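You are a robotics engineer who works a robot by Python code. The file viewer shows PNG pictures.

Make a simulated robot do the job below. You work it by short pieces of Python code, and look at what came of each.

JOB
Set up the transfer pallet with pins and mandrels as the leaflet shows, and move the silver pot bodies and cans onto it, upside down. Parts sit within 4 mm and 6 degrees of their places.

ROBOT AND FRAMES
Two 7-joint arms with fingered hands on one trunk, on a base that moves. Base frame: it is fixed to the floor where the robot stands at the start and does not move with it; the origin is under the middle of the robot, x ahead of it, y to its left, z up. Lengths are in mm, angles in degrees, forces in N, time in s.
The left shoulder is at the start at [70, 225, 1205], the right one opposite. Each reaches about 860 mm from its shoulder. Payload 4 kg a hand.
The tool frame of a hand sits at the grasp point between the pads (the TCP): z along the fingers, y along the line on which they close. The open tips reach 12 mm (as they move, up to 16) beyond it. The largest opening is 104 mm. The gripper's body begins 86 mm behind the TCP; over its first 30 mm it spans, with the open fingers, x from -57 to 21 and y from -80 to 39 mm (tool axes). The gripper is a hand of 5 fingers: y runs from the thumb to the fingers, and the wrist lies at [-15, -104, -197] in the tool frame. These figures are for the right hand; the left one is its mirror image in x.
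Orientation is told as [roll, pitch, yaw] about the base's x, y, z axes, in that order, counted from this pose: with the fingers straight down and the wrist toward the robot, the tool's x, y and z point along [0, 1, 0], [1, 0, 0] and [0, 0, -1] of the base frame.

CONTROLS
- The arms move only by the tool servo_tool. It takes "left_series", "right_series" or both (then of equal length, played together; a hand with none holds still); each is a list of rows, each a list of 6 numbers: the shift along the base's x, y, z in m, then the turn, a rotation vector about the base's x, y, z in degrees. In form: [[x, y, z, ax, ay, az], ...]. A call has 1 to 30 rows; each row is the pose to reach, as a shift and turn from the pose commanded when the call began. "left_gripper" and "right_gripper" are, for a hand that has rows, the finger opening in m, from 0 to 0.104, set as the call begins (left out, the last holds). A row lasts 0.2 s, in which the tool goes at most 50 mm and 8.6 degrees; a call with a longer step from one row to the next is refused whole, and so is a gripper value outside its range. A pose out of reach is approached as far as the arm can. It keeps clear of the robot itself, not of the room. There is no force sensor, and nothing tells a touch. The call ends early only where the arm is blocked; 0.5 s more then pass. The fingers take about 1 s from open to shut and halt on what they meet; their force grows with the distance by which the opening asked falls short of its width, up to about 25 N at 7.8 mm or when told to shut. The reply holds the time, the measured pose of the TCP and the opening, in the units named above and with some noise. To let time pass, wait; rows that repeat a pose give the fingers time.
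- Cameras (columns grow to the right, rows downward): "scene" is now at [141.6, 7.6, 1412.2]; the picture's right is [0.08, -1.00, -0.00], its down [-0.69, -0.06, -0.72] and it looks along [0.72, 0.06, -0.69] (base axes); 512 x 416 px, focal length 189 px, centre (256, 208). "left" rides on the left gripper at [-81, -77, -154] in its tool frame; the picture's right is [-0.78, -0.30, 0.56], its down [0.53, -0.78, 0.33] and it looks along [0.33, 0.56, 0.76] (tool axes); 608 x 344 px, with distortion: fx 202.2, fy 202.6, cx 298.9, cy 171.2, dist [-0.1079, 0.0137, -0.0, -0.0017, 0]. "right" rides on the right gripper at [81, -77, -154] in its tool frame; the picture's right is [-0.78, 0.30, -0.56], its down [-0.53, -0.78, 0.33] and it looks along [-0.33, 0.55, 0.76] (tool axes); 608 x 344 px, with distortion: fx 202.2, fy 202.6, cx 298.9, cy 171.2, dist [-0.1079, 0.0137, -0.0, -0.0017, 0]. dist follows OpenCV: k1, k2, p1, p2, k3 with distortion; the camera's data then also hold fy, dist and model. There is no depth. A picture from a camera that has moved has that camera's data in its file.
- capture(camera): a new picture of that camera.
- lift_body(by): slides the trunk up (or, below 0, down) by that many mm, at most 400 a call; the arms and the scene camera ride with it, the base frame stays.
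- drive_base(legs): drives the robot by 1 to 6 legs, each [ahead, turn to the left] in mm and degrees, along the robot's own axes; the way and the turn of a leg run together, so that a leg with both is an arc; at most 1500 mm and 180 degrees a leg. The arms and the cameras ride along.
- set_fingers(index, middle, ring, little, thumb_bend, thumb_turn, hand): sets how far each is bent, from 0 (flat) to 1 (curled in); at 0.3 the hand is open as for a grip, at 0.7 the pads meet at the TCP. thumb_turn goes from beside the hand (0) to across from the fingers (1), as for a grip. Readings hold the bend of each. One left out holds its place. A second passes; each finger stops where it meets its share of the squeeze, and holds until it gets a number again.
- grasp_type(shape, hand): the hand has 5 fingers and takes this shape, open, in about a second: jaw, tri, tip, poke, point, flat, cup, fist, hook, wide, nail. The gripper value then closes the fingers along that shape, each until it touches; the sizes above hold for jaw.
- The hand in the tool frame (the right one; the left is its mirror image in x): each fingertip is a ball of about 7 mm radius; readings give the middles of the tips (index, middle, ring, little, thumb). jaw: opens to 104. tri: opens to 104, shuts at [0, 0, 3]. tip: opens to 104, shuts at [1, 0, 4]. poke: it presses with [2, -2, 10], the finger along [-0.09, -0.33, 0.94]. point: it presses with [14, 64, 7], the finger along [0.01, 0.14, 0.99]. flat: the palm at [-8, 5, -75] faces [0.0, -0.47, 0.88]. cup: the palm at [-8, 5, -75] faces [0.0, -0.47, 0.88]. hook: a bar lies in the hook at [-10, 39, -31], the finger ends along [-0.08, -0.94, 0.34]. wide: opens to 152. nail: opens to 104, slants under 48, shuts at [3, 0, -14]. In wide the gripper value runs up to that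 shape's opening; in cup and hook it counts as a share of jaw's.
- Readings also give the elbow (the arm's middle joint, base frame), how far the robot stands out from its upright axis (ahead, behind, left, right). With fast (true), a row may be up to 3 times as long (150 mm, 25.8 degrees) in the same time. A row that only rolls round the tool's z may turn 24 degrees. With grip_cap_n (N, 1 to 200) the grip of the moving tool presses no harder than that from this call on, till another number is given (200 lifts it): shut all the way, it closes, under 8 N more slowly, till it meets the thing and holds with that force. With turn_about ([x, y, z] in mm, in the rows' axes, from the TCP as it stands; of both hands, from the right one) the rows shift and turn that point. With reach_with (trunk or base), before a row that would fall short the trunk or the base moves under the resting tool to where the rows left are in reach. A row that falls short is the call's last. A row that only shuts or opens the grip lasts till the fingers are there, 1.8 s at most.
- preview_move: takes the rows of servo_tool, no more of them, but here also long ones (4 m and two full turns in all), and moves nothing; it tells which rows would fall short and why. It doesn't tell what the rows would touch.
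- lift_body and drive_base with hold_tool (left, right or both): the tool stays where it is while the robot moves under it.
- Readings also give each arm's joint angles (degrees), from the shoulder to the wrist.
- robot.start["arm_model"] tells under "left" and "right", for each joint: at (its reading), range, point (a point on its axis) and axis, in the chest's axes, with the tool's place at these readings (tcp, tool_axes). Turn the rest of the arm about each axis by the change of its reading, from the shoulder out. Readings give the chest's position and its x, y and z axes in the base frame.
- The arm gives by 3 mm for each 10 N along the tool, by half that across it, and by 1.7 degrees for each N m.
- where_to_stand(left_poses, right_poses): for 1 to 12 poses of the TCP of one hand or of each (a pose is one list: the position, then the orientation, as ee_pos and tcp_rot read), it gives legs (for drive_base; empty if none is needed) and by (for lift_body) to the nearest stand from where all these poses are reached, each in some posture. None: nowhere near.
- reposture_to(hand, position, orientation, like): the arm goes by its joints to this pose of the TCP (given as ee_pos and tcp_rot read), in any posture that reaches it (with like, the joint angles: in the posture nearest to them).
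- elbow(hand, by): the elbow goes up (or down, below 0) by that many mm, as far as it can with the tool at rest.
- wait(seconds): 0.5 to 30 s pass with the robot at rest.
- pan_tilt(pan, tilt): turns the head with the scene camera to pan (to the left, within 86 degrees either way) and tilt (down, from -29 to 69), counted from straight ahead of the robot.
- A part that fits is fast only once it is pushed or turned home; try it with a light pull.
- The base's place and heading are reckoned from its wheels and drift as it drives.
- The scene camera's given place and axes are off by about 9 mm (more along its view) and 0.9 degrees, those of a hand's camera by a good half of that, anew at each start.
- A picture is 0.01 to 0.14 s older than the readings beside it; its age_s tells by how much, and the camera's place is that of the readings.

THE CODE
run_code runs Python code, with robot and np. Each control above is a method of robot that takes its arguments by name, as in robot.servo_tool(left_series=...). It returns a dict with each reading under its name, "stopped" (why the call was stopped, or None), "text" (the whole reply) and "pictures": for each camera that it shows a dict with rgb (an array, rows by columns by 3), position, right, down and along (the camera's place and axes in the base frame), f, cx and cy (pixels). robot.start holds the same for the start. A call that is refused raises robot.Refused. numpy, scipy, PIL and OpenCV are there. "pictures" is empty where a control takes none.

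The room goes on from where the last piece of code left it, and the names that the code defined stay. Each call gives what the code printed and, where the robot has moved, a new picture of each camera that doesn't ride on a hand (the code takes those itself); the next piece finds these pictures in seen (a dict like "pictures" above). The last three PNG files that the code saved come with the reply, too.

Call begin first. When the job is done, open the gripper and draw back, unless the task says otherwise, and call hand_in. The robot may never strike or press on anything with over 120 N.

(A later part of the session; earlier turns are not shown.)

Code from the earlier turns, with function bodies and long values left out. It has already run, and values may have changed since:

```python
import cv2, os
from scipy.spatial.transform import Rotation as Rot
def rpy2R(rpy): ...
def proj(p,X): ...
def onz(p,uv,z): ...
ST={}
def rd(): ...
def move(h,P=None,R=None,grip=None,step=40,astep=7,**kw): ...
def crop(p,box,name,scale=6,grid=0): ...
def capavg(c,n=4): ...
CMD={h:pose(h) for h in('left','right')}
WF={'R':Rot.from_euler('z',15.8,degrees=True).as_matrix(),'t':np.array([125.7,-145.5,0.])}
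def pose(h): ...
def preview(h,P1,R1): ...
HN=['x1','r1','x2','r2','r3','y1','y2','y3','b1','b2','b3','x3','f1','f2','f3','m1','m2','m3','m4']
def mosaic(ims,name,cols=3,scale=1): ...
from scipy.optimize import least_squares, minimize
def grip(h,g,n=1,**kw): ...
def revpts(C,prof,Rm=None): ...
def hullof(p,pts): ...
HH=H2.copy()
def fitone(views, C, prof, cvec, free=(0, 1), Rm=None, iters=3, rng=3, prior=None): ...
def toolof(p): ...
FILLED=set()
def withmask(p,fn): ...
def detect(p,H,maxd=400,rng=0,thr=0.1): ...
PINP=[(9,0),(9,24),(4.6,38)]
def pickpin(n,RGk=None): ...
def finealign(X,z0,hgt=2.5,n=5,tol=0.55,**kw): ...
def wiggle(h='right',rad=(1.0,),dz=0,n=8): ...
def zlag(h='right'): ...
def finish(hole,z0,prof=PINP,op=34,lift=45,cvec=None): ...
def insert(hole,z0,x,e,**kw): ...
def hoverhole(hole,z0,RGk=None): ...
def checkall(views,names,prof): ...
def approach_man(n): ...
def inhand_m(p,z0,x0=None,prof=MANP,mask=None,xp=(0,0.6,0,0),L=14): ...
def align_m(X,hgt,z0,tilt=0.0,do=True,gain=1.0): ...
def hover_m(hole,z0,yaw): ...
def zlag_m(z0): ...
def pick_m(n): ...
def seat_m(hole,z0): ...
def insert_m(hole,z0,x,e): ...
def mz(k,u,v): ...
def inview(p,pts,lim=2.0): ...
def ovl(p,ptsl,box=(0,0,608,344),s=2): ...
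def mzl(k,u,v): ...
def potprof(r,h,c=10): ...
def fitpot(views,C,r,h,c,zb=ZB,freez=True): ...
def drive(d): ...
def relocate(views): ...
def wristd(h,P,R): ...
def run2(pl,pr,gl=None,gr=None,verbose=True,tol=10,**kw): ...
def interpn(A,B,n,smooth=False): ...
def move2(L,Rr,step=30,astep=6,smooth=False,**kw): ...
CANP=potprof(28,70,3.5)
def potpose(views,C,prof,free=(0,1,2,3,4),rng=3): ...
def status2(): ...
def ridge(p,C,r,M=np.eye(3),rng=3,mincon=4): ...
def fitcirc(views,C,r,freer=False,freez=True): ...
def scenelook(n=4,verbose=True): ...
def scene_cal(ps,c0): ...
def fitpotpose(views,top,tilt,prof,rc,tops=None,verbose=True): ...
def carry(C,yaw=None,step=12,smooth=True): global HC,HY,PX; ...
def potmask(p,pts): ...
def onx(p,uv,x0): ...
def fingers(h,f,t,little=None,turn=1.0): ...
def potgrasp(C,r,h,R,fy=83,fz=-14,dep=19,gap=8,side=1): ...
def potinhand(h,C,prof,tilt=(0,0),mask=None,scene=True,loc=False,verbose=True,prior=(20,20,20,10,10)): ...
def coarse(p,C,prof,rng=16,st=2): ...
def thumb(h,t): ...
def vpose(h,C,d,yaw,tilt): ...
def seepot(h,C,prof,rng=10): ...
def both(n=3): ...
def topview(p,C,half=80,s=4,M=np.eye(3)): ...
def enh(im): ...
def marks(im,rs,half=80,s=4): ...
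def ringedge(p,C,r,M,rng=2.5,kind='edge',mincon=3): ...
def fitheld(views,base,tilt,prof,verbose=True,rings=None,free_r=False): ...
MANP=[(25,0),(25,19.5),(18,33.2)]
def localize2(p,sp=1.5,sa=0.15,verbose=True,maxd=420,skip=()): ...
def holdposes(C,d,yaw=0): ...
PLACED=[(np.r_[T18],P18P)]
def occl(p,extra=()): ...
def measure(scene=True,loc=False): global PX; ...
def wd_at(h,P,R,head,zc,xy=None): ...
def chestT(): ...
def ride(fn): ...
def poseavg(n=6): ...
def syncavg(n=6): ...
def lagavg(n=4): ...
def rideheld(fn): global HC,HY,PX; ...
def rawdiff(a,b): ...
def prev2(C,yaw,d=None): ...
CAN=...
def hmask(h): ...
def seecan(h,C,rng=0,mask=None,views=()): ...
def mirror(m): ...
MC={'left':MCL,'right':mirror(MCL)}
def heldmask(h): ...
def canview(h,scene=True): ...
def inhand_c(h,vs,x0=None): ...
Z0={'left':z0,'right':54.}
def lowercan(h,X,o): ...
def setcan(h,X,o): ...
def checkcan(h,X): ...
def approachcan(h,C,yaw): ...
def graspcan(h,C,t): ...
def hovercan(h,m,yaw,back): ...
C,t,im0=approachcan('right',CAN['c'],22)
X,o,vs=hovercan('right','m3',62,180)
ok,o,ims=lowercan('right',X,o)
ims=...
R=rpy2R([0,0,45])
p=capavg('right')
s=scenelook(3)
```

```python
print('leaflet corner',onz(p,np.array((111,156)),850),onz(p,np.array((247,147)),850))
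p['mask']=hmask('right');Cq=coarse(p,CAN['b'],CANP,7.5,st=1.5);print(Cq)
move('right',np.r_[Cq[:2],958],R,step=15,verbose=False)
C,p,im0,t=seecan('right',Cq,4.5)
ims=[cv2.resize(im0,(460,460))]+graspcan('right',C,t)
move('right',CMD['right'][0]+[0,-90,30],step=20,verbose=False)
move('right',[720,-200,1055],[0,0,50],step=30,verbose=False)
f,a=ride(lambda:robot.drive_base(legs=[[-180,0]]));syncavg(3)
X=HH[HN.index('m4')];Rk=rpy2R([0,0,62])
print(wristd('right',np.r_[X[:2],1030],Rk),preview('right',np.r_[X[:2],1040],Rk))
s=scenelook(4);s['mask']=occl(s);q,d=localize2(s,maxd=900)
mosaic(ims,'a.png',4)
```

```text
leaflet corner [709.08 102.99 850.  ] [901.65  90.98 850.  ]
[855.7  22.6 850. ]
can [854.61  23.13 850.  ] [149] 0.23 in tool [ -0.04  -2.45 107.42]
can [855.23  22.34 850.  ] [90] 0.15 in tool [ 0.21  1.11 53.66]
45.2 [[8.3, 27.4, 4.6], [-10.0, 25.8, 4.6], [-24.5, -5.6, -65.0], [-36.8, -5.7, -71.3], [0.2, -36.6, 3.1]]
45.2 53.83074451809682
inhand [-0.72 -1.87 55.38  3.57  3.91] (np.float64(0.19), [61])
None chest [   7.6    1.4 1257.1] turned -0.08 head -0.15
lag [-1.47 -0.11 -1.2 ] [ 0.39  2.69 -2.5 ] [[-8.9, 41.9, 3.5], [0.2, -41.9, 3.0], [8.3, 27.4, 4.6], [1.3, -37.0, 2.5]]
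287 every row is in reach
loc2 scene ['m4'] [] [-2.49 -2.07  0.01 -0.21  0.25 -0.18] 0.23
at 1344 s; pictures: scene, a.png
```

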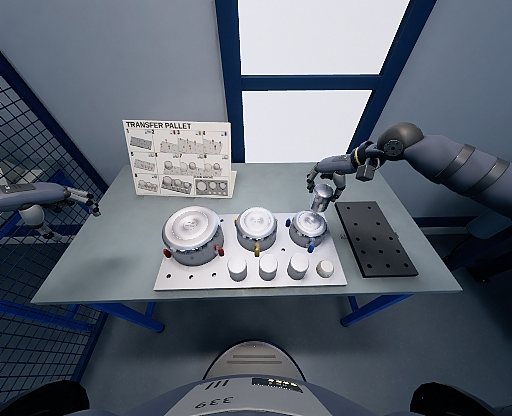

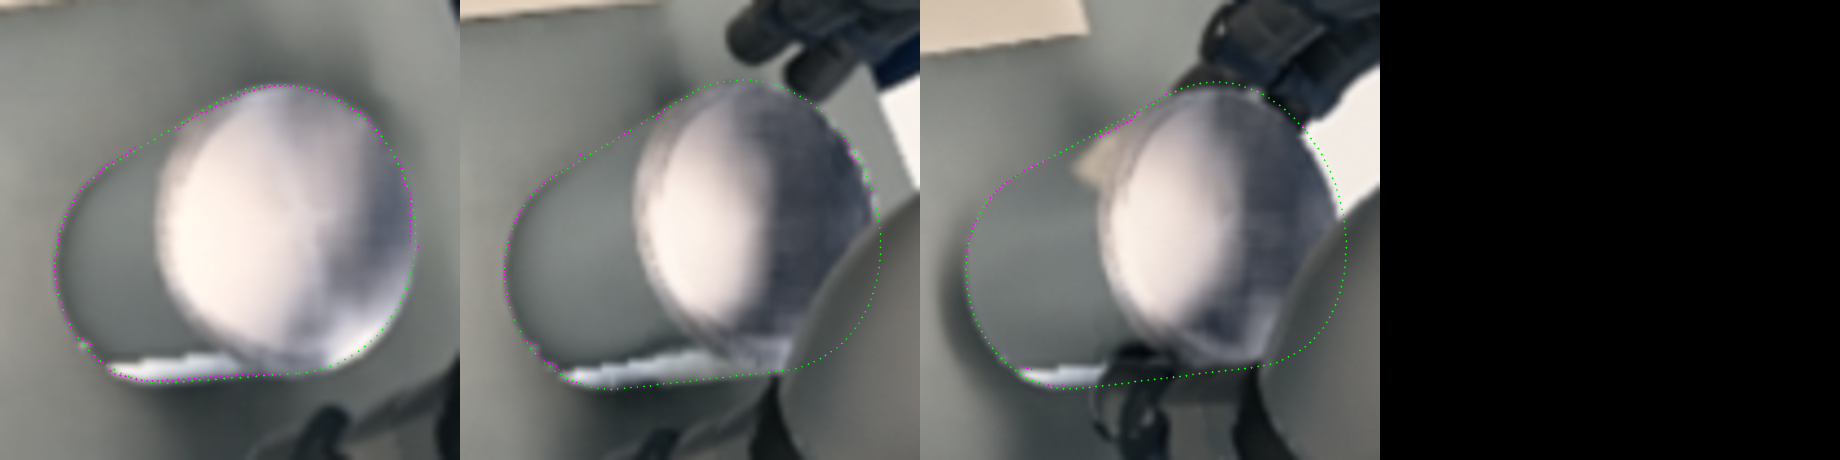

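```python
move('right',np.r_[X[:2]+[25,0],1055],Rk,step=30,astep=5,verbose=False)
move('right',np.r_[X[:2]+[25,0],1020],Rk,step=15,verbose=False);rd()
p=capavg('right');P,R=toolof(p);held=(P+R@np.array([0,-3,Z0['right']])-[0,0,3],potprof(33,78,3))
p['mask']=hmask('right');p['mask']=occl(p,[held]);s=scenelook(4);s['mask']=occl(s,[held])
ims=[]
for v in([p],[s],[p,s]):
    r=fitone(v,X+[3,0,0],MANP,None,iters=4);print(X+[3,0,0]+r[0][:3]-X,r[1:3]);ims=r[3]
q,d=localize2(p,sp=4,sa=0.1)
p['mask']=MC['right'];s['mask']=None;o=inhand_c('right',[p,s],[0,-3,54,0,0]);print(o[0],o[1]-X,np.degrees(o[2][:2]),o[4:])
mosaic([cv2.resize(i,(460,460)) for i in ims]+o[3],'a.png',4);mosaic([p],'b.png',1,2)
```

```text
[3.56 1.55 0.  ] ([45], np.float64(0.3247296633950896))
[6.8  5.11 0.  ] ([54], np.float64(0.12874019171251616))
[3.88 1.65 0.  ] ([45, 39], np.float64(0.4688866304575896))
loc2 right ['m4'] ['x3'] [-2.93 -1.46 -2.9  -0.01  0.02 -0.01] 0.36
[ 0.16 -4.23 55.35  0.97  1.51] [22.91 -3.34 93.6 ] [1.82 0.19] (np.float64(0.11), [117, 50])
at 1347 s; pictures: scene, a.png, b.png
```

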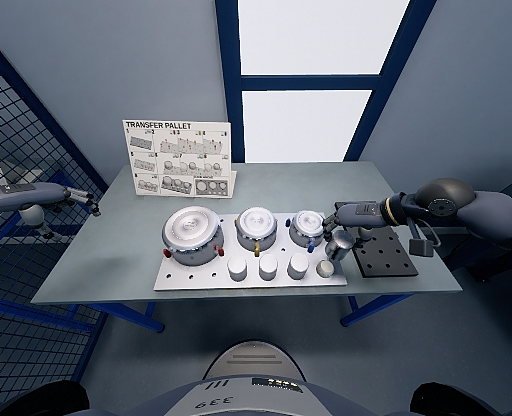

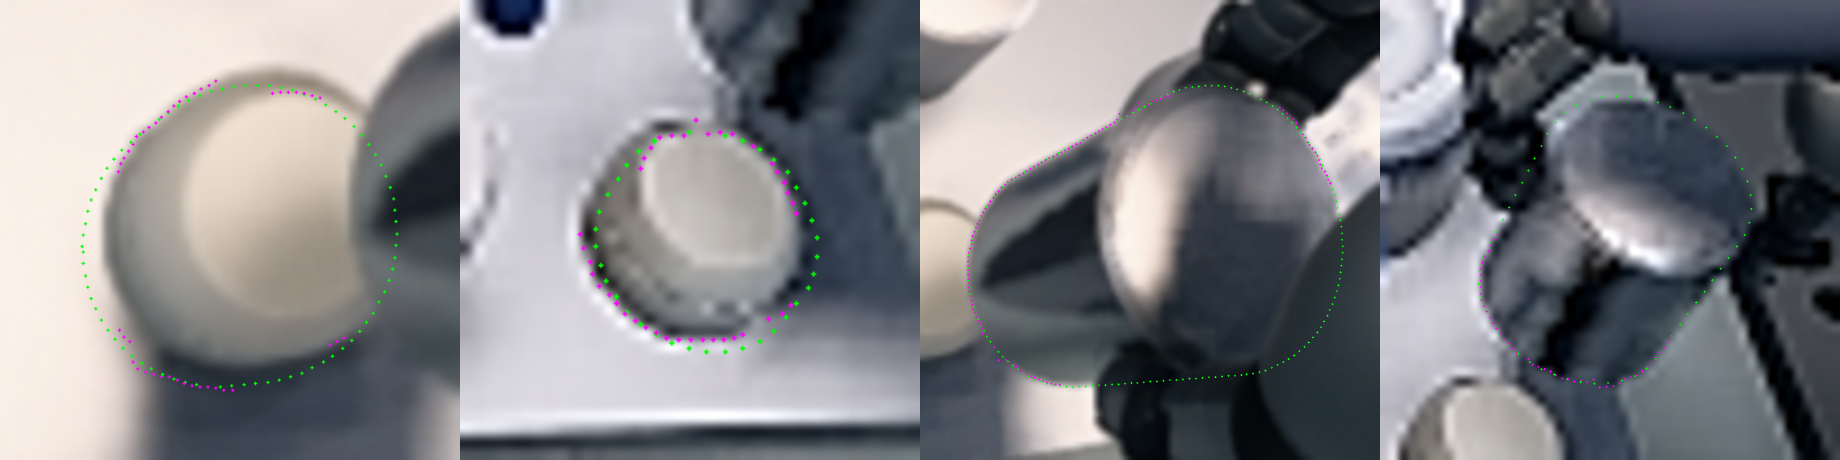

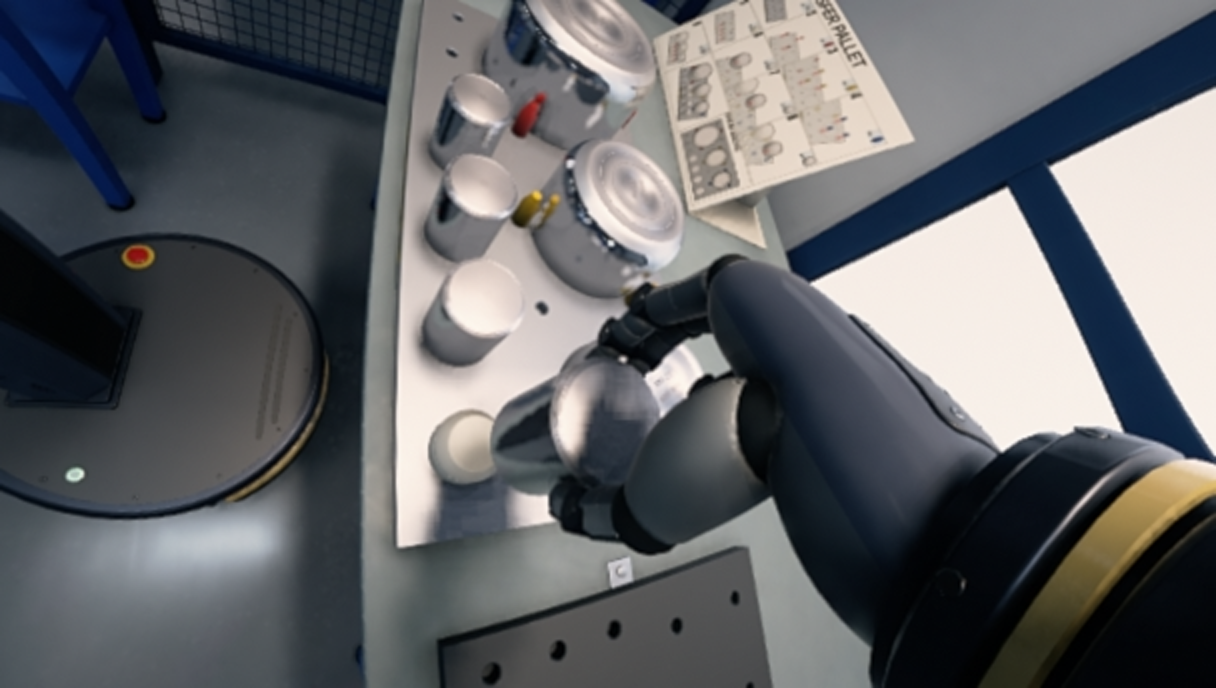

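```python
def shiftWF(dxy):
    d=np.r_[dxy,0.];WF['t']=WF['t']+WF['R']@d
    for h in CMD:CMD[h]=(CMD[h][0]-d,CMD[h][1])
shiftWF([6.8,5.0]);rd()
p=capavg('right');P,R=toolof(p);held=(P+R@np.array([0,-4,Z0['right']])-[0,0,3],potprof(33,78,3))
p['mask']=hmask('right');p['mask']=occl(p,[held]);s=scenelook(4);s['mask']=occl(s,[held])
for v in([p],[s],[p,s]):
    r=fitone(v,X,MANP,None,iters=4);print(r[0][:3],r[1:3]);ims=r[3]
q,d=localize2(p,sp=2,sa=0.1);q2,d=localize2(s,sp=2,sa=0.1,maxd=900)
def allpts():
    return [revpts(HH[HN.index(n)],MANP if n[0]=='m' else PINP) for n in FILLED]+[revpts(C,pf) for C,pf in PLACED]+[revpts(HH[HN.index(n)],[(6,0)]) for n in('f1','f2','f3','x3')]
mosaic([cv2.resize(i,(460,460)) for i in ims],'a.png',4);mosaic([ovl(s,allpts(),(145,190,360,300),8)],'b.png',1)
```

```text
[ 0.46 -0.31  0.  ] ([78], np.float64(0.17299781652624802))
[0.   0.06 0.  ] ([55], np.float64(0.13060320666145042))
[ 0.43 -0.23  0.  ] ([78, 53], np.float64(0.18598743052501732))
loc2 right ['m4'] ['x3'] [-0.57  0.1   0.79 -0.01  0.01 -0.03] 0.26
loc2 scene ['m4'] [] [-0.15 -0.04 -0.01 -0.    0.   -0.  ] 0.13
at 1348 s; pictures: scene, a.png, b.png
```

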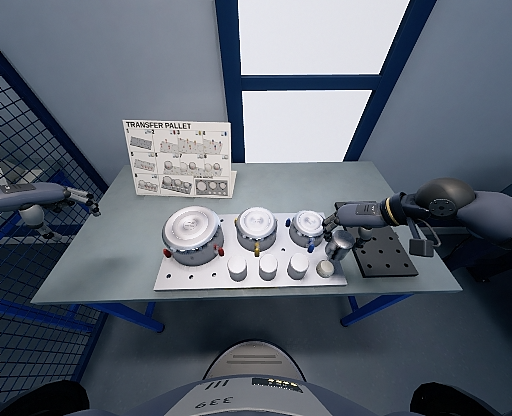

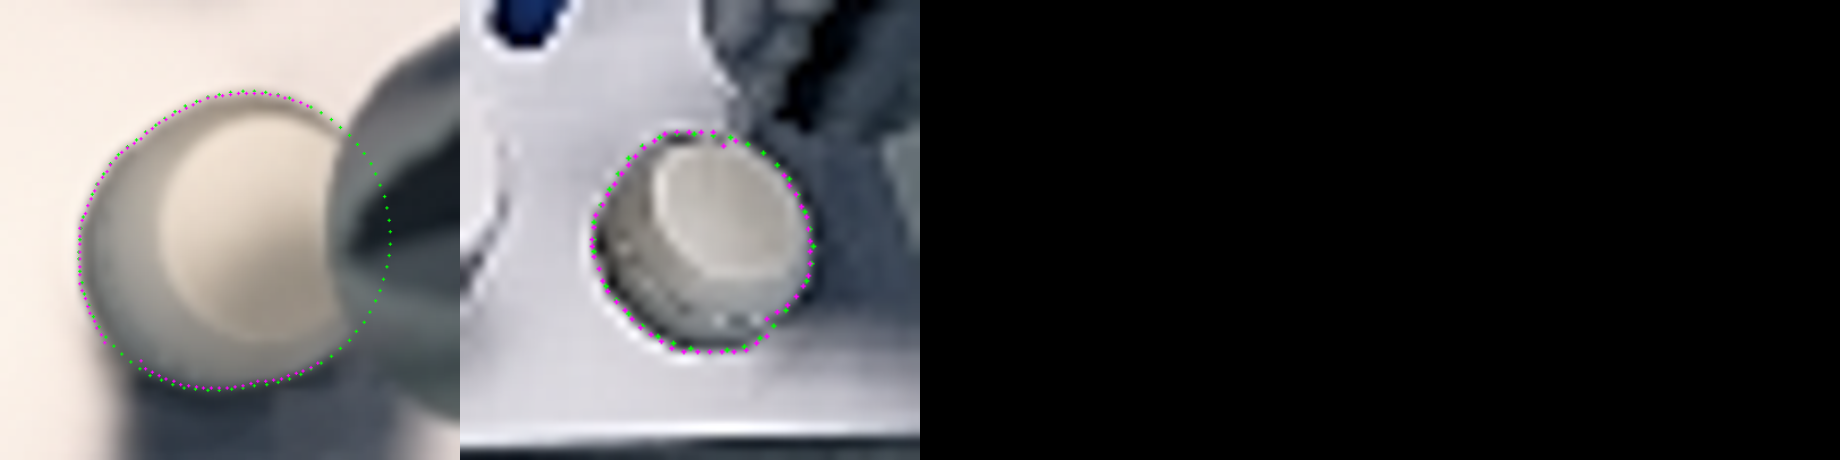

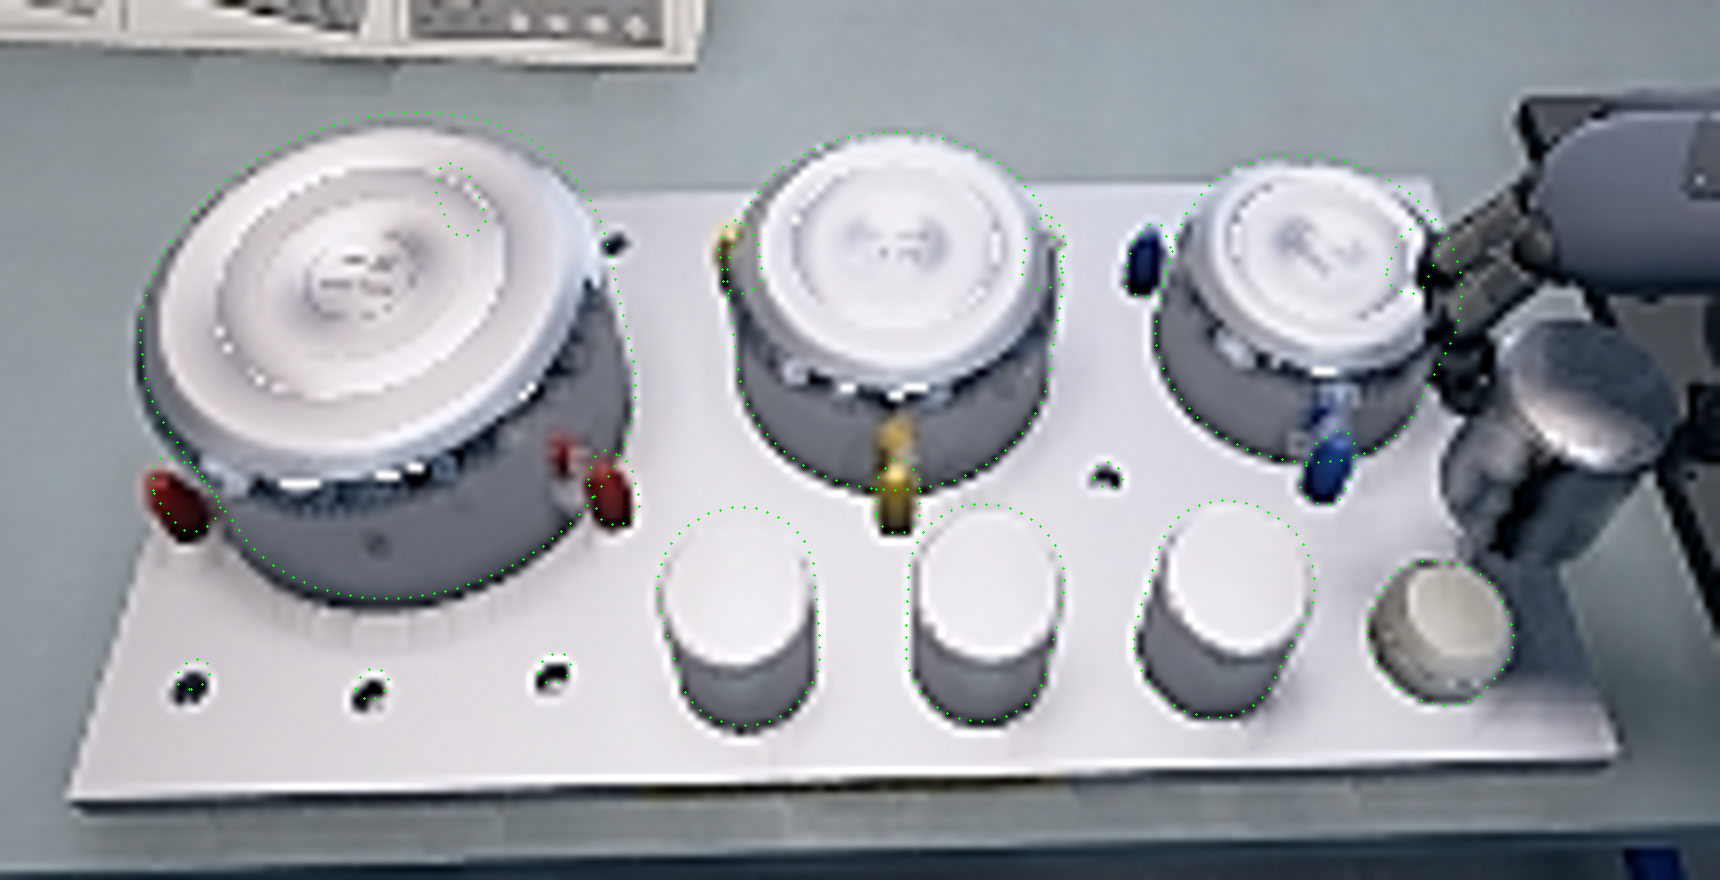

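```python
p['mask']=MC['right'];s['mask']=None;o=inhand_c('right',[p,s],[0,-4,55,0,0]);print(o[0],o[1]-X,np.degrees(o[2][:2]))
e=o[1]-X
move('right',CMD['right'][0]+np.r_[-e[:2],0],step=10,verbose=False)
move('right',CMD['right'][0]+[0,0,45-e[2]],step=12,verbose=False)
vs,d=canview('right');o=inhand_c('right',vs,o[0]);print(d,'inhand',o[0],'rim',o[1]-X,'lean',np.degrees(o[2][:2]),o[4:])
ims=o[3]
ok,o,i2=lowercan('right',X,o);ims+=i2
mosaic(ims,'a.png',4)
```

```text
[ 0.15 -4.25 55.38  0.92  1.53] [16.17 -8.32 93.69] [1.8  0.14]
nothing
[ 0.75 -0.33  0.45 -0.01 -0.04 -0.01] inhand [-0.99 -2.67 55.79  2.88  3.06] rim [-1.48 -0.21 46.2 ] lean [4.04 1.12] (np.float64(0.11), [111, 38])
nothing
24 inhand [-0.48 -2.47 55.63  2.47  1.03] rim [ 1.47 -0.32 23.79] lean [2.01 1.71] (np.float64(0.11), [110, 32]) lag [ 1.41 -1.01 -2.61]
nothing
nothing
9 inhand [-0.51 -2.89 55.73  1.42  0.28] rim [0.07 0.07 7.01] lean [1.02 1.13] (np.float64(0.1), [105, 37]) lag [ 0.57 -0.27 -0.22]
at 1354 s; pictures: scene, a.png
```

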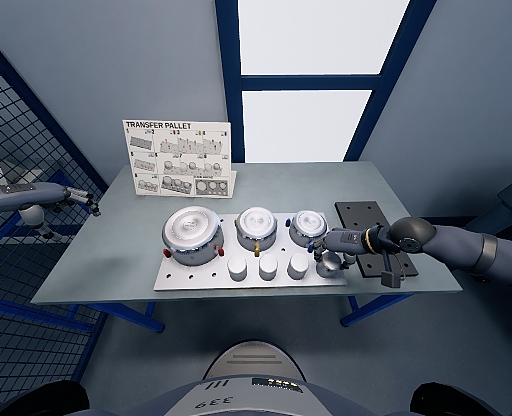

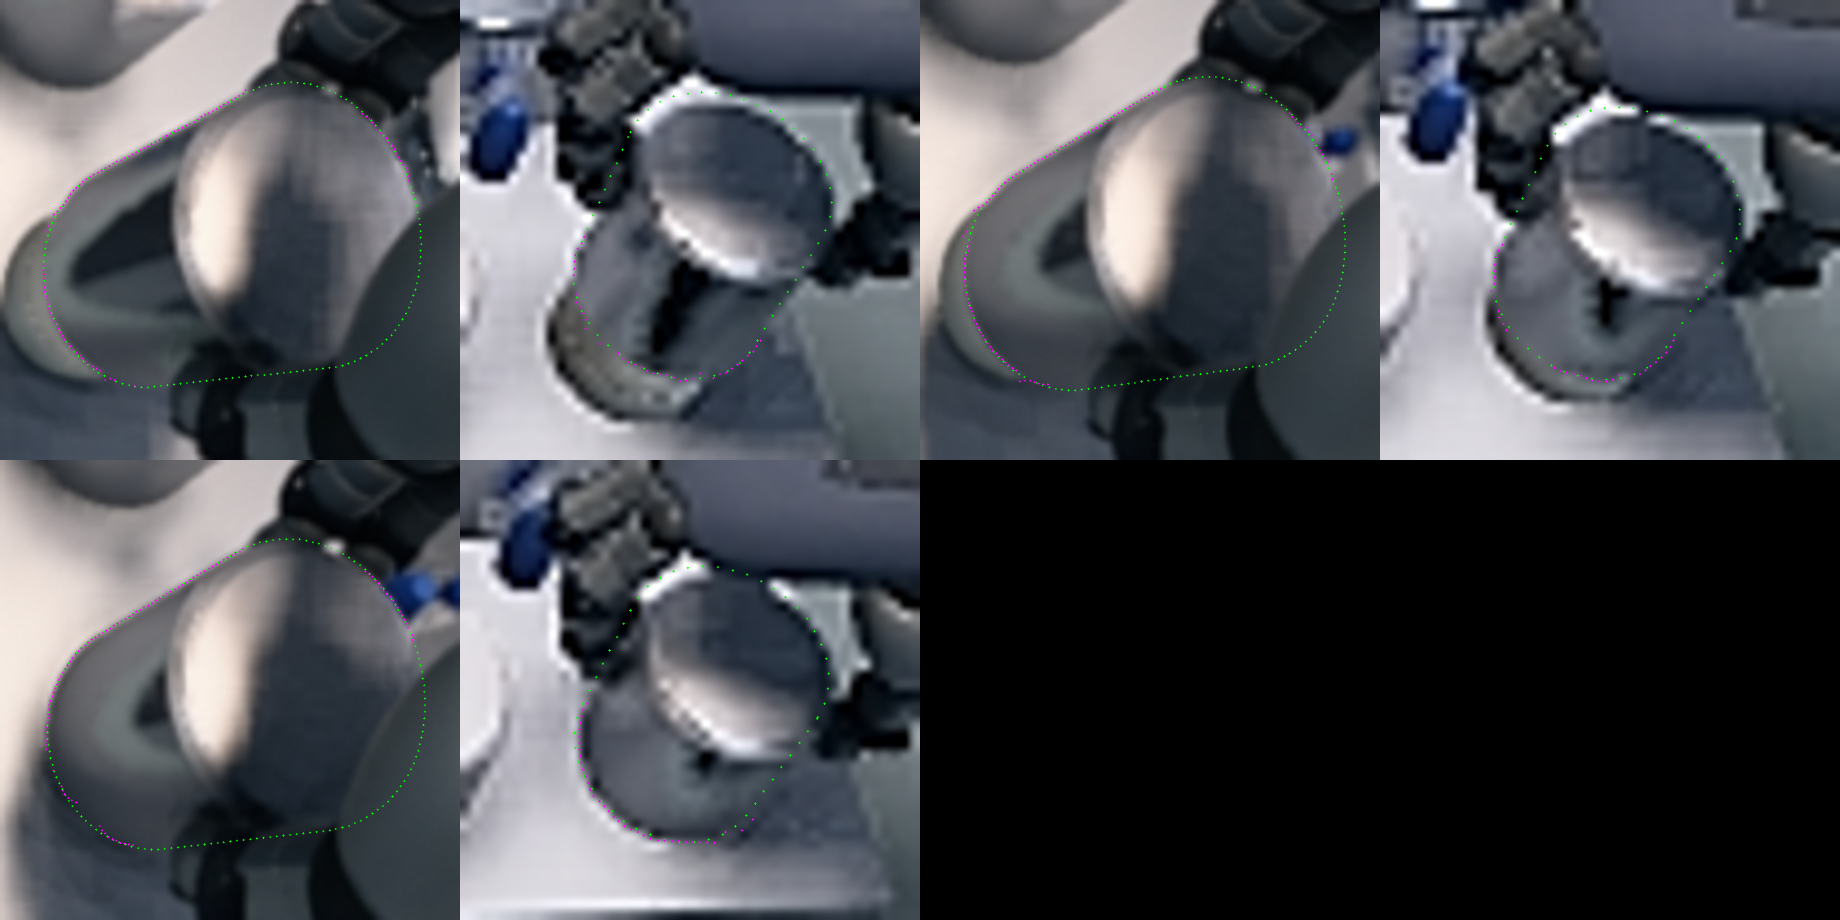

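```python
ims=setcan('right',X,o);PLACED.append((X.copy(),CANP));FILLED.discard('m4')
move('right',np.r_[CMD['right'][0][:2],1045],step=20,verbose=False)
mosaic(ims,'a.png',4)
```

```text
nothing
nothing
down inhand [-0.58 -2.77 55.74  1.64  0.4 ] rim [ 0.87 -1.47 -0.56] lean [1.12 1.35] lag [ 1.71 -0.02  0.39]
nothing
nothing
seat (array([-0.3 ,  0.38, -1.5 ,  0.18, -0.92]), [148, 79], np.float64(0.1459904651333943))
at 1362 s; pictures: scene, a.png
```

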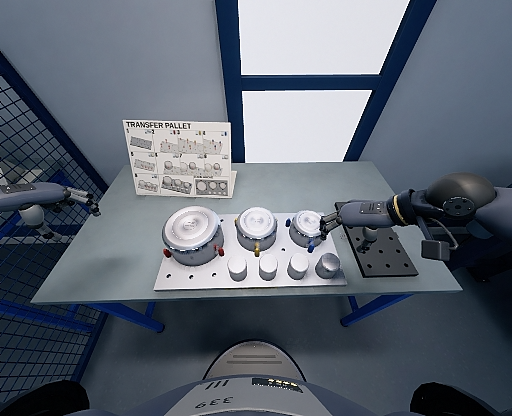

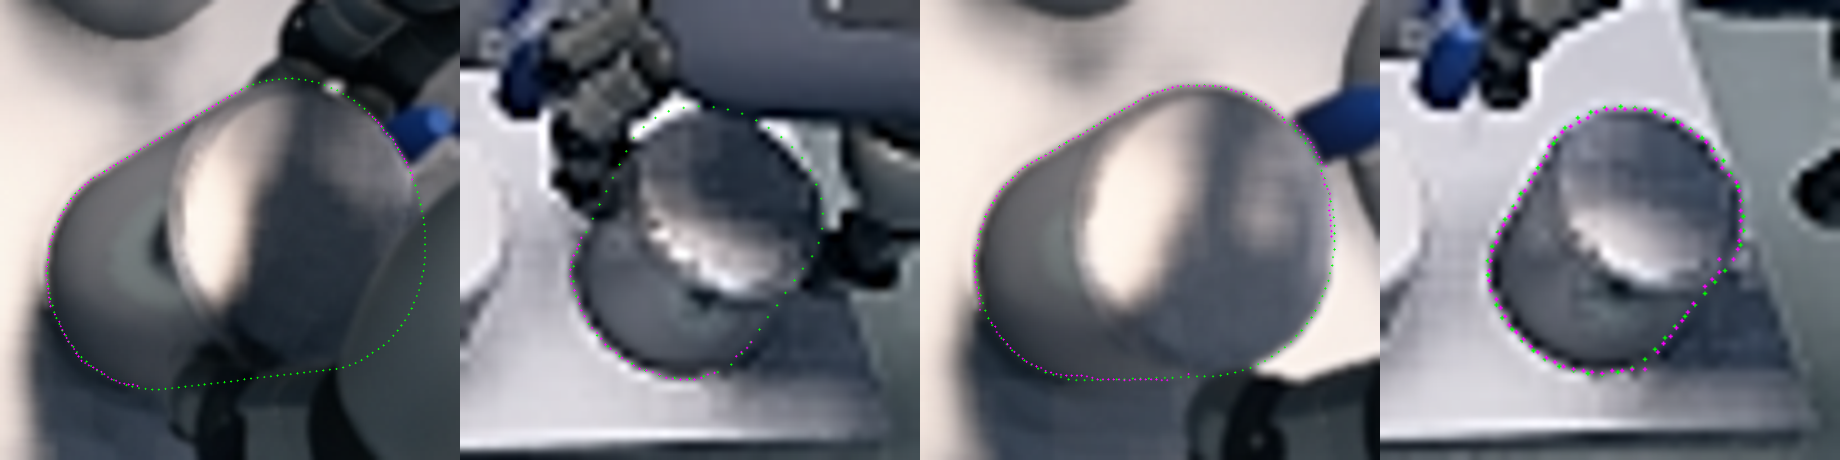

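```python
V=[]
def shot(h):
    rd();p=capavg(h,4);p['mask']=hmask(h);V.append(p)
for P_,yaw in(([430,-210,1060],50),([440,-100,1060],45),([450,20,1065],45),([600,-20,1065],45),([600,-200,1060],45)):
    move('right',P_,[0,0,yaw],step=35,verbose=False);shot('right')
move('right',[480,-400,1100],[0,0,30],step=35,verbose=False)
for P_,yaw in(([430,330,1070],-45),([440,170,1070],-50),([590,230,1075],-50)):
    move('left',P_,[0,0,yaw],step=35,verbose=False);shot('left')
move('left',[420,430,1110],[0,0,-30],step=35,verbose=False)
s=scenelook(6)
mosaic(V,'a.png',3)
```

```text
at 1382 s; pictures: scene, a.png
```

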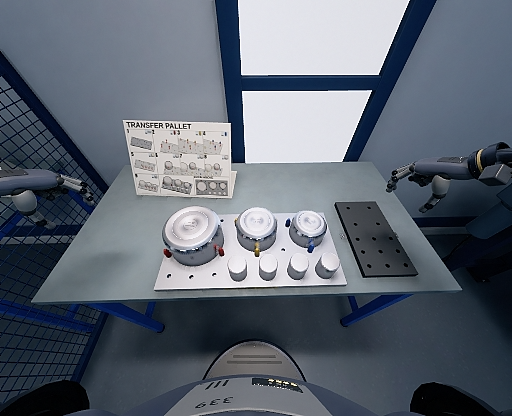

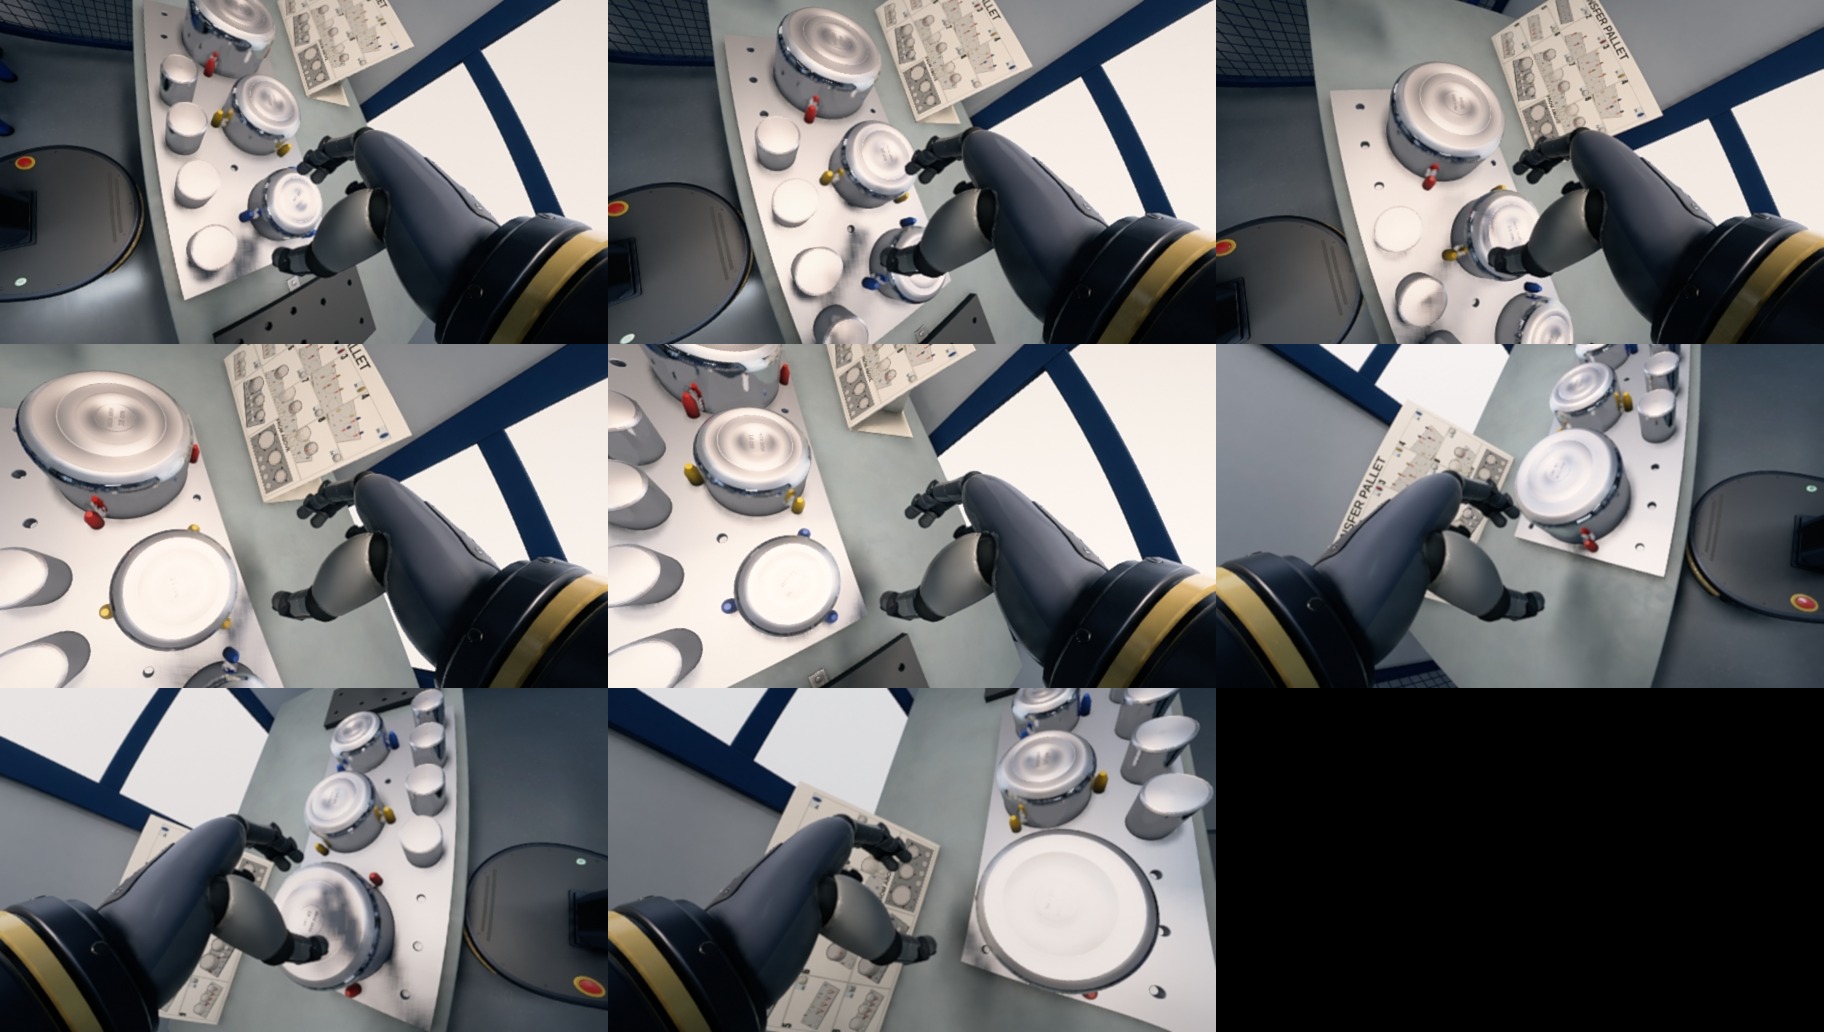

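```python
import copy
FREE=[HN.index(n) for n in('f1','f2','f3','x1','x2','x3')]
def xf(p,g,piv=np.array([450,0,870.])):
    Z=Rot.from_euler('z',g[2],degrees=True).as_matrix();q=dict(p)
    q['position']=piv+Z@(p['position']-piv)+np.r_[g[:2],0]
    for k in('right','down','along'):q[k]=Z@np.array(p[k])
    return q
def hidden(p,X,skipC=None):
    m=p['mask'].copy()
    for C,prof in PLACED:
        if skipC is not None and np.linalg.norm(C-skipC)<1:continue
        if np.linalg.norm((C-p['position'])[:2])<np.linalg.norm((X-p['position'])[:2]) and inview(p,revpts(C,prof),2.4):
            v,eq=hullof(p,revpts(C,prof));cv2.fillPoly(m,[v.round().astype(np.int32)],1)
    return cv2.dilate(m,np.ones((3,3),np.uint8))
g=np.array([0,0,0.])
for it in range(3):
    O=[]
    for p in V:
        q=xf(p,g);q['mask']=occl(q);O.append([k for k in detect(q,HH,420,3) if k[0] in FREE])
    def f(g):return np.concatenate([(proj(xf(p,g),HH[[k[0] for k in o]])-np.array([k[1] for k in o])).ravel() for p,o in zip(V,O) if o])
    r=least_squares(f,g,loss='soft_l1',f_scale=.5);g=r.x;print(g,[[HN[k[0]] for k in o] for o in O],np.sqrt(np.mean(r.fun**2)))
VV=[]
for p in V:
    q=xf(p,g);m=q['mask'];q['mask']=occl(q);q,d=localize2(q,sp=1,sa=0.12,verbose=False);q['mask']=m;VV.append(q)
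def survey(C,prof,maxd=430):
    vs=[]
    for q in VV:
        if inview(q,revpts(C,prof),1.6) and np.linalg.norm(q['position']-C)<maxd:
            w=dict(q);w['mask']=hidden(q,C,C);vs.append(w)
    return fitone(vs,C,prof,None,free=(0,1,2,3,4),rng=2,prior=[9]*5)
for (C,prof),n in zip(PLACED,['18','14','12','can1','can2','can3','can4']):
    r=survey(C,prof);print(n,r[0],r[1],round(r[2],2))
for n in sorted(FILLED):
    r=survey(HH[HN.index(n)],PINP,400);print(n,r[0],r[1],round(r[2],2))
mosaic([ovl(VV[i],[a for a in allpts() if inview(VV[i],a,1.6)],b,2.6) for i,b in((0,(130,0,450,330)),(6,(220,0,540,330)))],'a.png',2)
```

```text
[ 3.89 -0.55 -0.4 ] [['x3'], ['x3', 'f3'], ['x3', 'f3'], ['x2', 'x3', 'f3'], ['x3'], ['f1', 'f2', 'f3'], ['f1', 'f2', 'f3'], ['x1', 'f1', 'f3']] 0.6709866652303516
[ 3.9  -0.59 -0.42] [['x3'], ['x3', 'f3'], ['x3', 'f1', 'f2', 'f3'], ['x2', 'x3', 'f3'], ['x3'], ['f1', 'f2', 'f3'], ['f1', 'f2', 'f3'], ['x1', 'f1', 'f2', 'f3']] 0.6597758344238273
[ 3.9  -0.59 -0.42] [['x3'], ['x3', 'f3'], ['x3', 'f1', 'f2', 'f3'], ['x2', 'x3', 'f3'], ['x3'], ['f1', 'f2', 'f3'], ['f1', 'f2', 'f3'], ['x1', 'f1', 'f2', 'f3']] 0.6595432440823344
18 [-3.63  1.25 -1.28  0.3   1.78] [302, 280, 226, 532] 0.24
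14 [-1.4  -1.59 -1.19 -3.27  0.37] [172, 102, 244, 329, 252] 0.29
12 [-3.72  1.91 -1.79  1.82  3.81] [99, 88, 321] 0.13
can1 [-1.25 -1.66  2.    0.16  0.75] [73, 103, 121] 0.22
can2 [-1.35 -1.34  0.92  0.55  1.07] [79, 111, 123, 126] 0.4
can3 [-1.44 -1.26  0.72 -0.74 -0.63] [87, 149, 42] 0.26
can4 [-0.41 -1.21 -1.42 -1.34 -0.65] [132, 101] 0.18
b1 [ 0.15 -0.11 -0.28 -1.15 -0.22] [53, 20] 0.12
b2 [ 4.17 -4.88 -8.74 -8.6  -5.46] [22] 0.07
b3 [ 0.61  0.8  -3.09  2.05 -2.23] [43, 15, 37] 0.15
r1 [0. 0. 0. 0. 0.] [0] 0.0
r2 [-1.95  1.74  0.2   3.29 -1.01] [44, 46, 25] 0.2
r3 [-1.93  0.84  2.21  0.8   0.15] [46, 62, 44, 0] 0.2
y1 [ 0.46  0.94  1.39 -2.13 -2.11] [18, 47] 0.18
y2 [ 0.19  1.04 -0.1   0.89 -0.36] [19, 49] 0.11
y3 [-0.54  0.57 -0.4   0.66 -0.45] [45, 46, 34, 49] 0.24
at 1382 s; pictures: a.png
```

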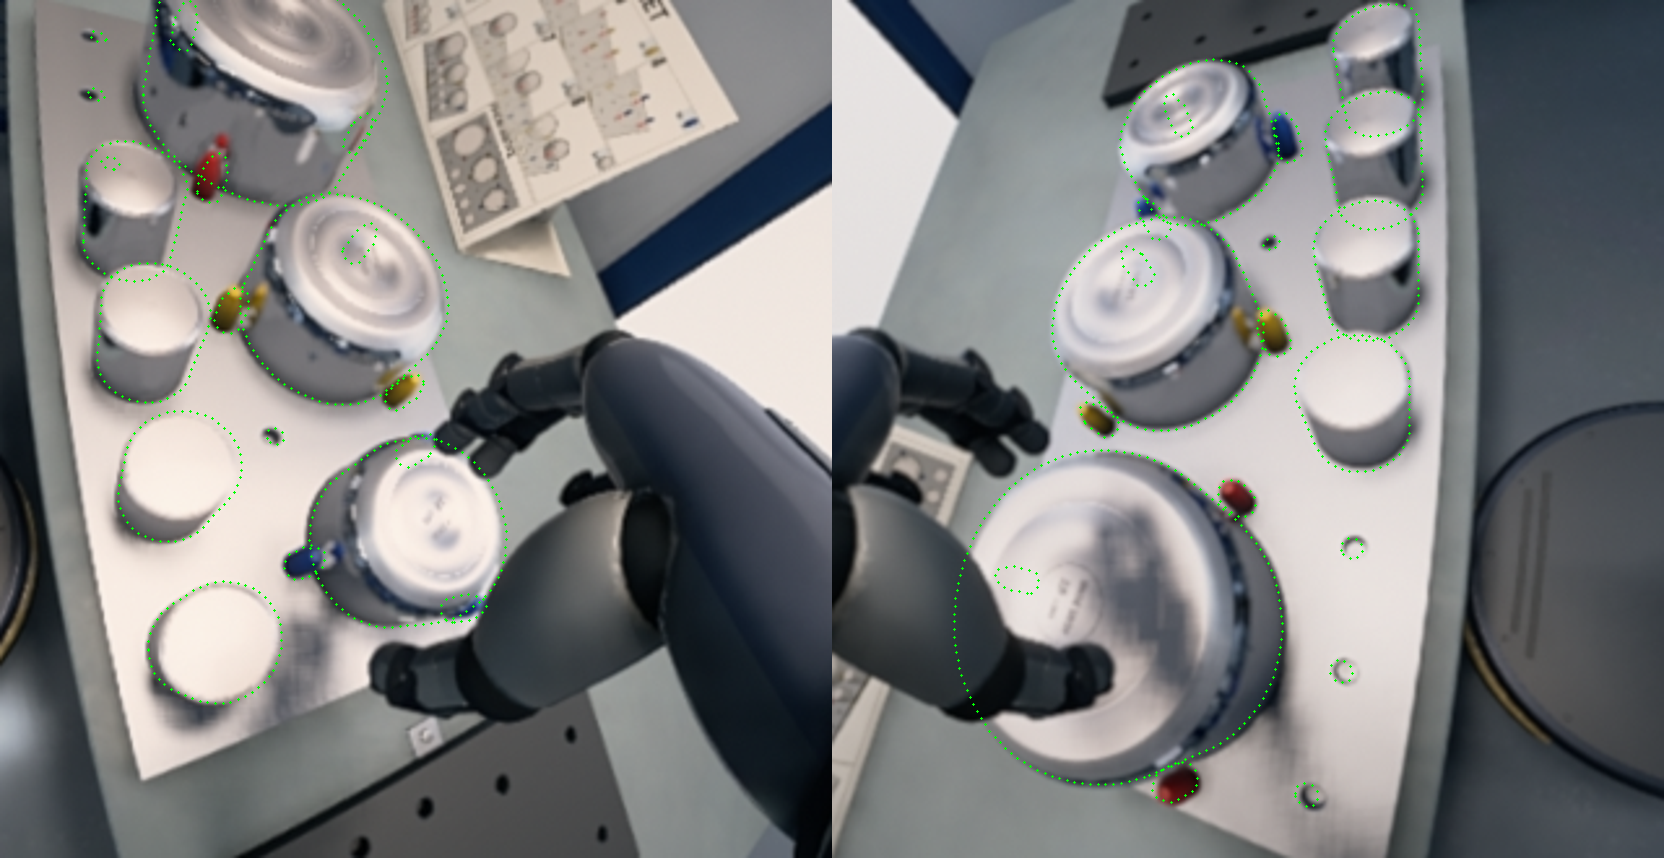

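```python
n0=len(V)
for P_,yaw in(([690,-260,1030],70),([700,-90,1040],70),([690,40,1060],70)):
    print(wristd('right',np.array(P_,float),[0,0,yaw]),preview('right',np.array(P_,float),[0,0,yaw])[:60])
f,a=ride(lambda:robot.lift_body(by=-30))
move('right',[600,-300,1075],[0,0,40],step=35,verbose=False)
for P_,yaw in(([680,-260,1020],30),([690,-110,1030],30),([660,20,1040],45)):
    print(wristd('right',np.array(P_,float),[0,0,yaw]));move('right',P_,[0,0,yaw],step=30,verbose=False);shot('right')
move('right',[600,-100,1080],[0,0,40],step=35,verbose=False)
move('right',[480,-400,1100],[0,0,30],step=35,verbose=False)
for p in V[n0:]:
    q=xf(p,g);m=q['mask'];q['mask']=occl(q);q,d=localize2(q,sp=1.5,sa=0.12);q['mask']=m;VV.append(q)
def survey(C,prof,maxd=430,free=(0,1)):
    vs=[]
    for q in VV:
        if inview(q,revpts(C,prof),1.6) and np.linalg.norm(q['position']-C)<maxd:
            w=dict(q);w['mask']=hidden(q,C,C);vs.append(w)
    return fitone(vs,C,prof,None,free=free,rng=2,prior=[9]*5)
for (C,prof),n in zip(PLACED,['18','14','12','can1','can2','can3','can4']):
    r=survey(C,prof);r2=survey(C,prof,free=(0,1,2));print(n,r[0][:2],r2[0][:3],r[1],round(r[2],2))
for n in sorted(FILLED):
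    r=survey(HH[HN.index(n)],PINP,400,(0,1,2));print(n,r[0][:3],r[1],round(r[2],2))
mosaic([crop(q,(0,0,330,344),None,1.85) for q in VV[n0:]],'a.png',3)
```

```text
617 every row is in reach
613 every row is in reach
624 every row is in reach
None chest [  -0.48   -3.34 1226.8 ] turned 0.0 head -0.15
lag [-0.23 -0.82 -1.  ] [-3.05 -0.02 -0.6 ] [[-8.9, 41.9, 3.5], [0.2, -41.9, 3.0], [8.5, 41.9, 4.1], [0.8, -43.2, 3.0]]
538
542
553
loc2 right ['y2', 'b2', 'b1'] [] [ 2.02 -0.77  0.32 -0.05 -0.08 -0.17] 0.22
loc2 right ['y2', 'y1', 'r1', 'b1'] ['x2'] [ 2.14 -0.89  0.73  0.   -0.09  0.22] 0.39
loc2 right ['r3', 'y1', 'r1'] ['x2'] [ 3.09 -1.02 -0.37 -0.09 -0.07 -0.39] 0.26
18 [-1.45  1.35] [-1.82  0.88 -1.48] [227, 280, 199, 540] 0.35
14 [-1.52 -0.73] [-0.69 -0.92 -1.07] [149, 106, 371, 306, 222] 0.48
12 [-0.89  0.99] [-0.69  0.56 -2.04] [91, 94, 324] 0.4
can1 [-0.75 -2.26] [-0.68 -2.03  0.86] [65, 107, 120] 0.22
can2 [-1.22 -1.38] [-0.45 -1.82  0.66] [80, 130, 143, 126] 0.52
can3 [-1.65 -1.1 ] [-1.71 -1.05  0.8 ] [98, 134, 41] 0.35
can4 [-0.97 -0.15] [-1.03 -0.12  0.72] [125, 101] 0.28
b1 [-0.21 -0.05 -0.12] [53, 20, 36, 64, 0] 0.13
b2 [ 0.16 -0.1  -1.48] [22, 60, 0] 0.12
b3 [ 0.01  0.17 -1.29] [45, 15, 37] 0.31
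r1 [  0.65   6.48 -10.47] [0, 57] 0.09
r2 [-2.12  0.6   0.71] [44, 45, 25] 0.32
r3 [-1.85  0.61  2.34] [46, 62, 45, 0] 0.21
y1 [ 0.34  0.31 -1.3 ] [8, 48, 28, 53] 0.28
y2 [-0.05  0.38 -0.36] [19, 50, 77, 60, 8] 0.18
y3 [-0.65  0.35 -0.24] [45, 46, 34, 49] 0.26
at 1397 s; pictures: scene, a.png
```

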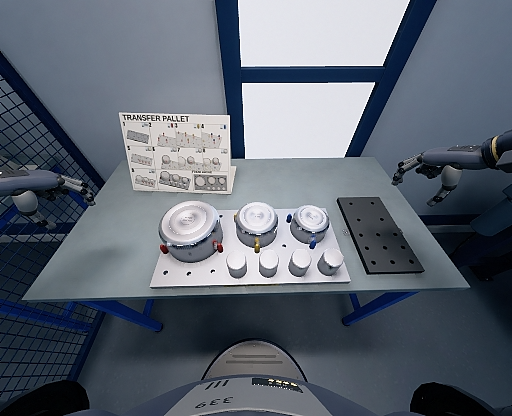

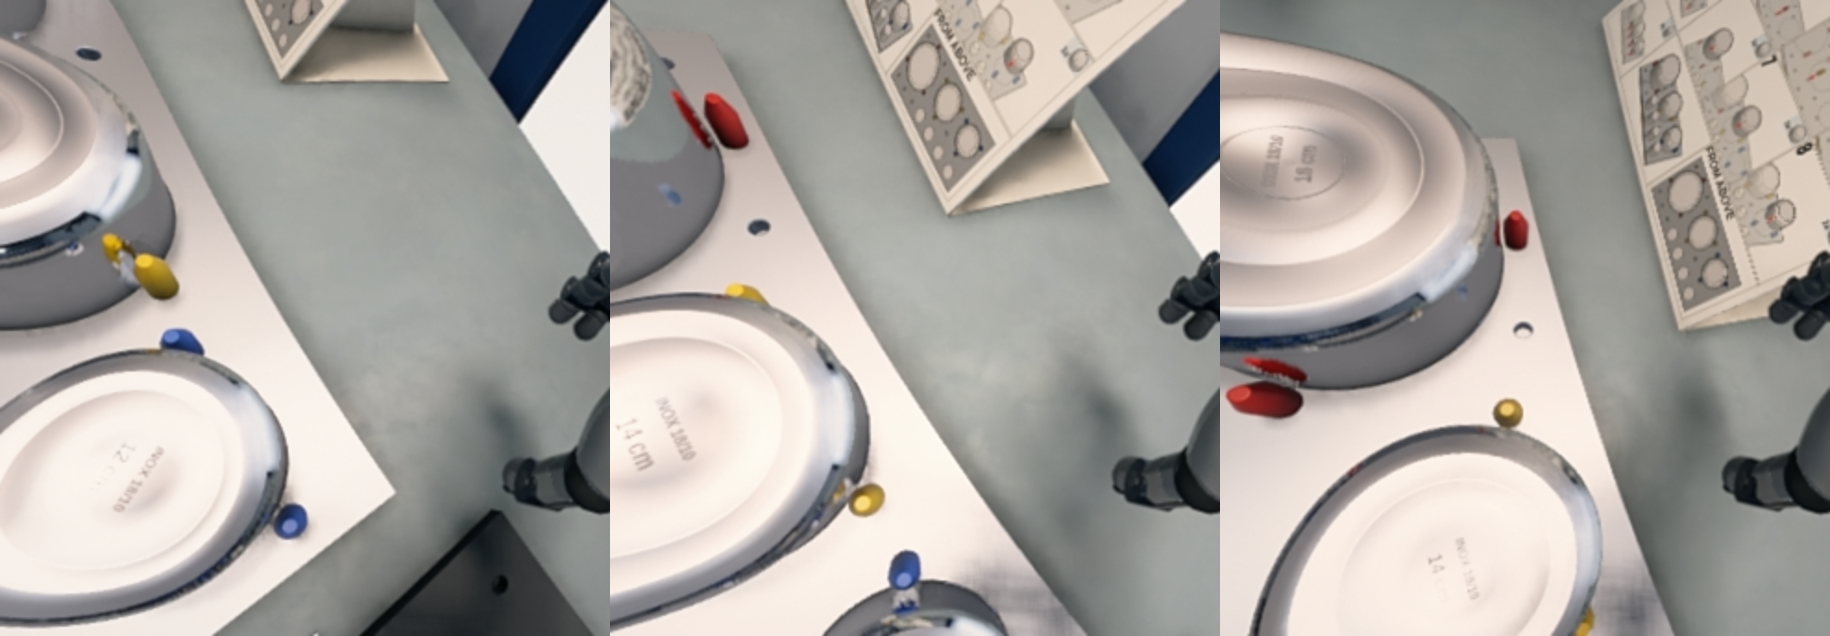

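```python
vs=[dict(q,mask=hmask('right')) for q in VV[n0+1:]]
r=fitone(vs,HH[HN.index('r1')],PINP,None,free=(0,1,2),rng=2);print('r1',r[:3])
q=VV[-1]
# leaflet top view, unwarped from its panel corners
src=np.float32([[(1650-1220)/1.85,185/1.85],[(1697-1220)/1.85,150/1.85],[(1742-1220)/1.85,282/1.85],[(1685-1220)/1.85,314/1.85]])
Hm=cv2.getPerspectiveTransform(src,np.float32([[30,370],[30,30],[670,30],[670,370]]))
leaf=cv2.warpPerspective(q['rgb'],Hm,(700,400),flags=cv2.INTER_CUBIC)
grip('left',104,4,grip_cap_n=200);grip('right',104,4,grip_cap_n=200)
f,a=ride(lambda:robot.lift_body(by=90))
f,a=ride(lambda:robot.drive_base(legs=[[-120,0]]))
robot.wait(seconds=3);s=scenelook(5)
mosaic([leaf,crop(s,(150,180,360,300),None,4.5)],'a.png',2)
print(pose('left')[0],pose('right')[0],ST['left_finger_gap'],ST['right_finger_gap'])
```

```text
r1 (array([ 0.44,  4.89, -7.5 ,  0.  ,  0.  ]), [31, 58], np.float64(0.2188612479900769))
None chest [   0.06   -2.55 1317.  ] turned 0.0 head -0.15
lag [-1.14 -1.81 -0.5 ] [-2.28  1.22  0.7 ] [[-9.1, 59.7, 3.0], [0.6, -58.4, 1.7], [9.3, 56.9, 3.7], [-0.2, -59.3, 1.3]]
None chest [-120.02   -2.35 1316.9 ] turned -0.02 head -0.17
lag [-1.41 -0.7  -0.1 ] [-3.42  1.31  0.6 ] [[-9.1, 59.7, 3.0], [0.6, -58.4, 1.7], [9.3, 56.9, 3.7], [-0.2, -59.3, 1.3]]
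[ 300.94  429.76 1168.  ] [ 356.96 -397.66 1188.8 ] 102.1 96.2
at 1415 s; pictures: scene, a.png
```

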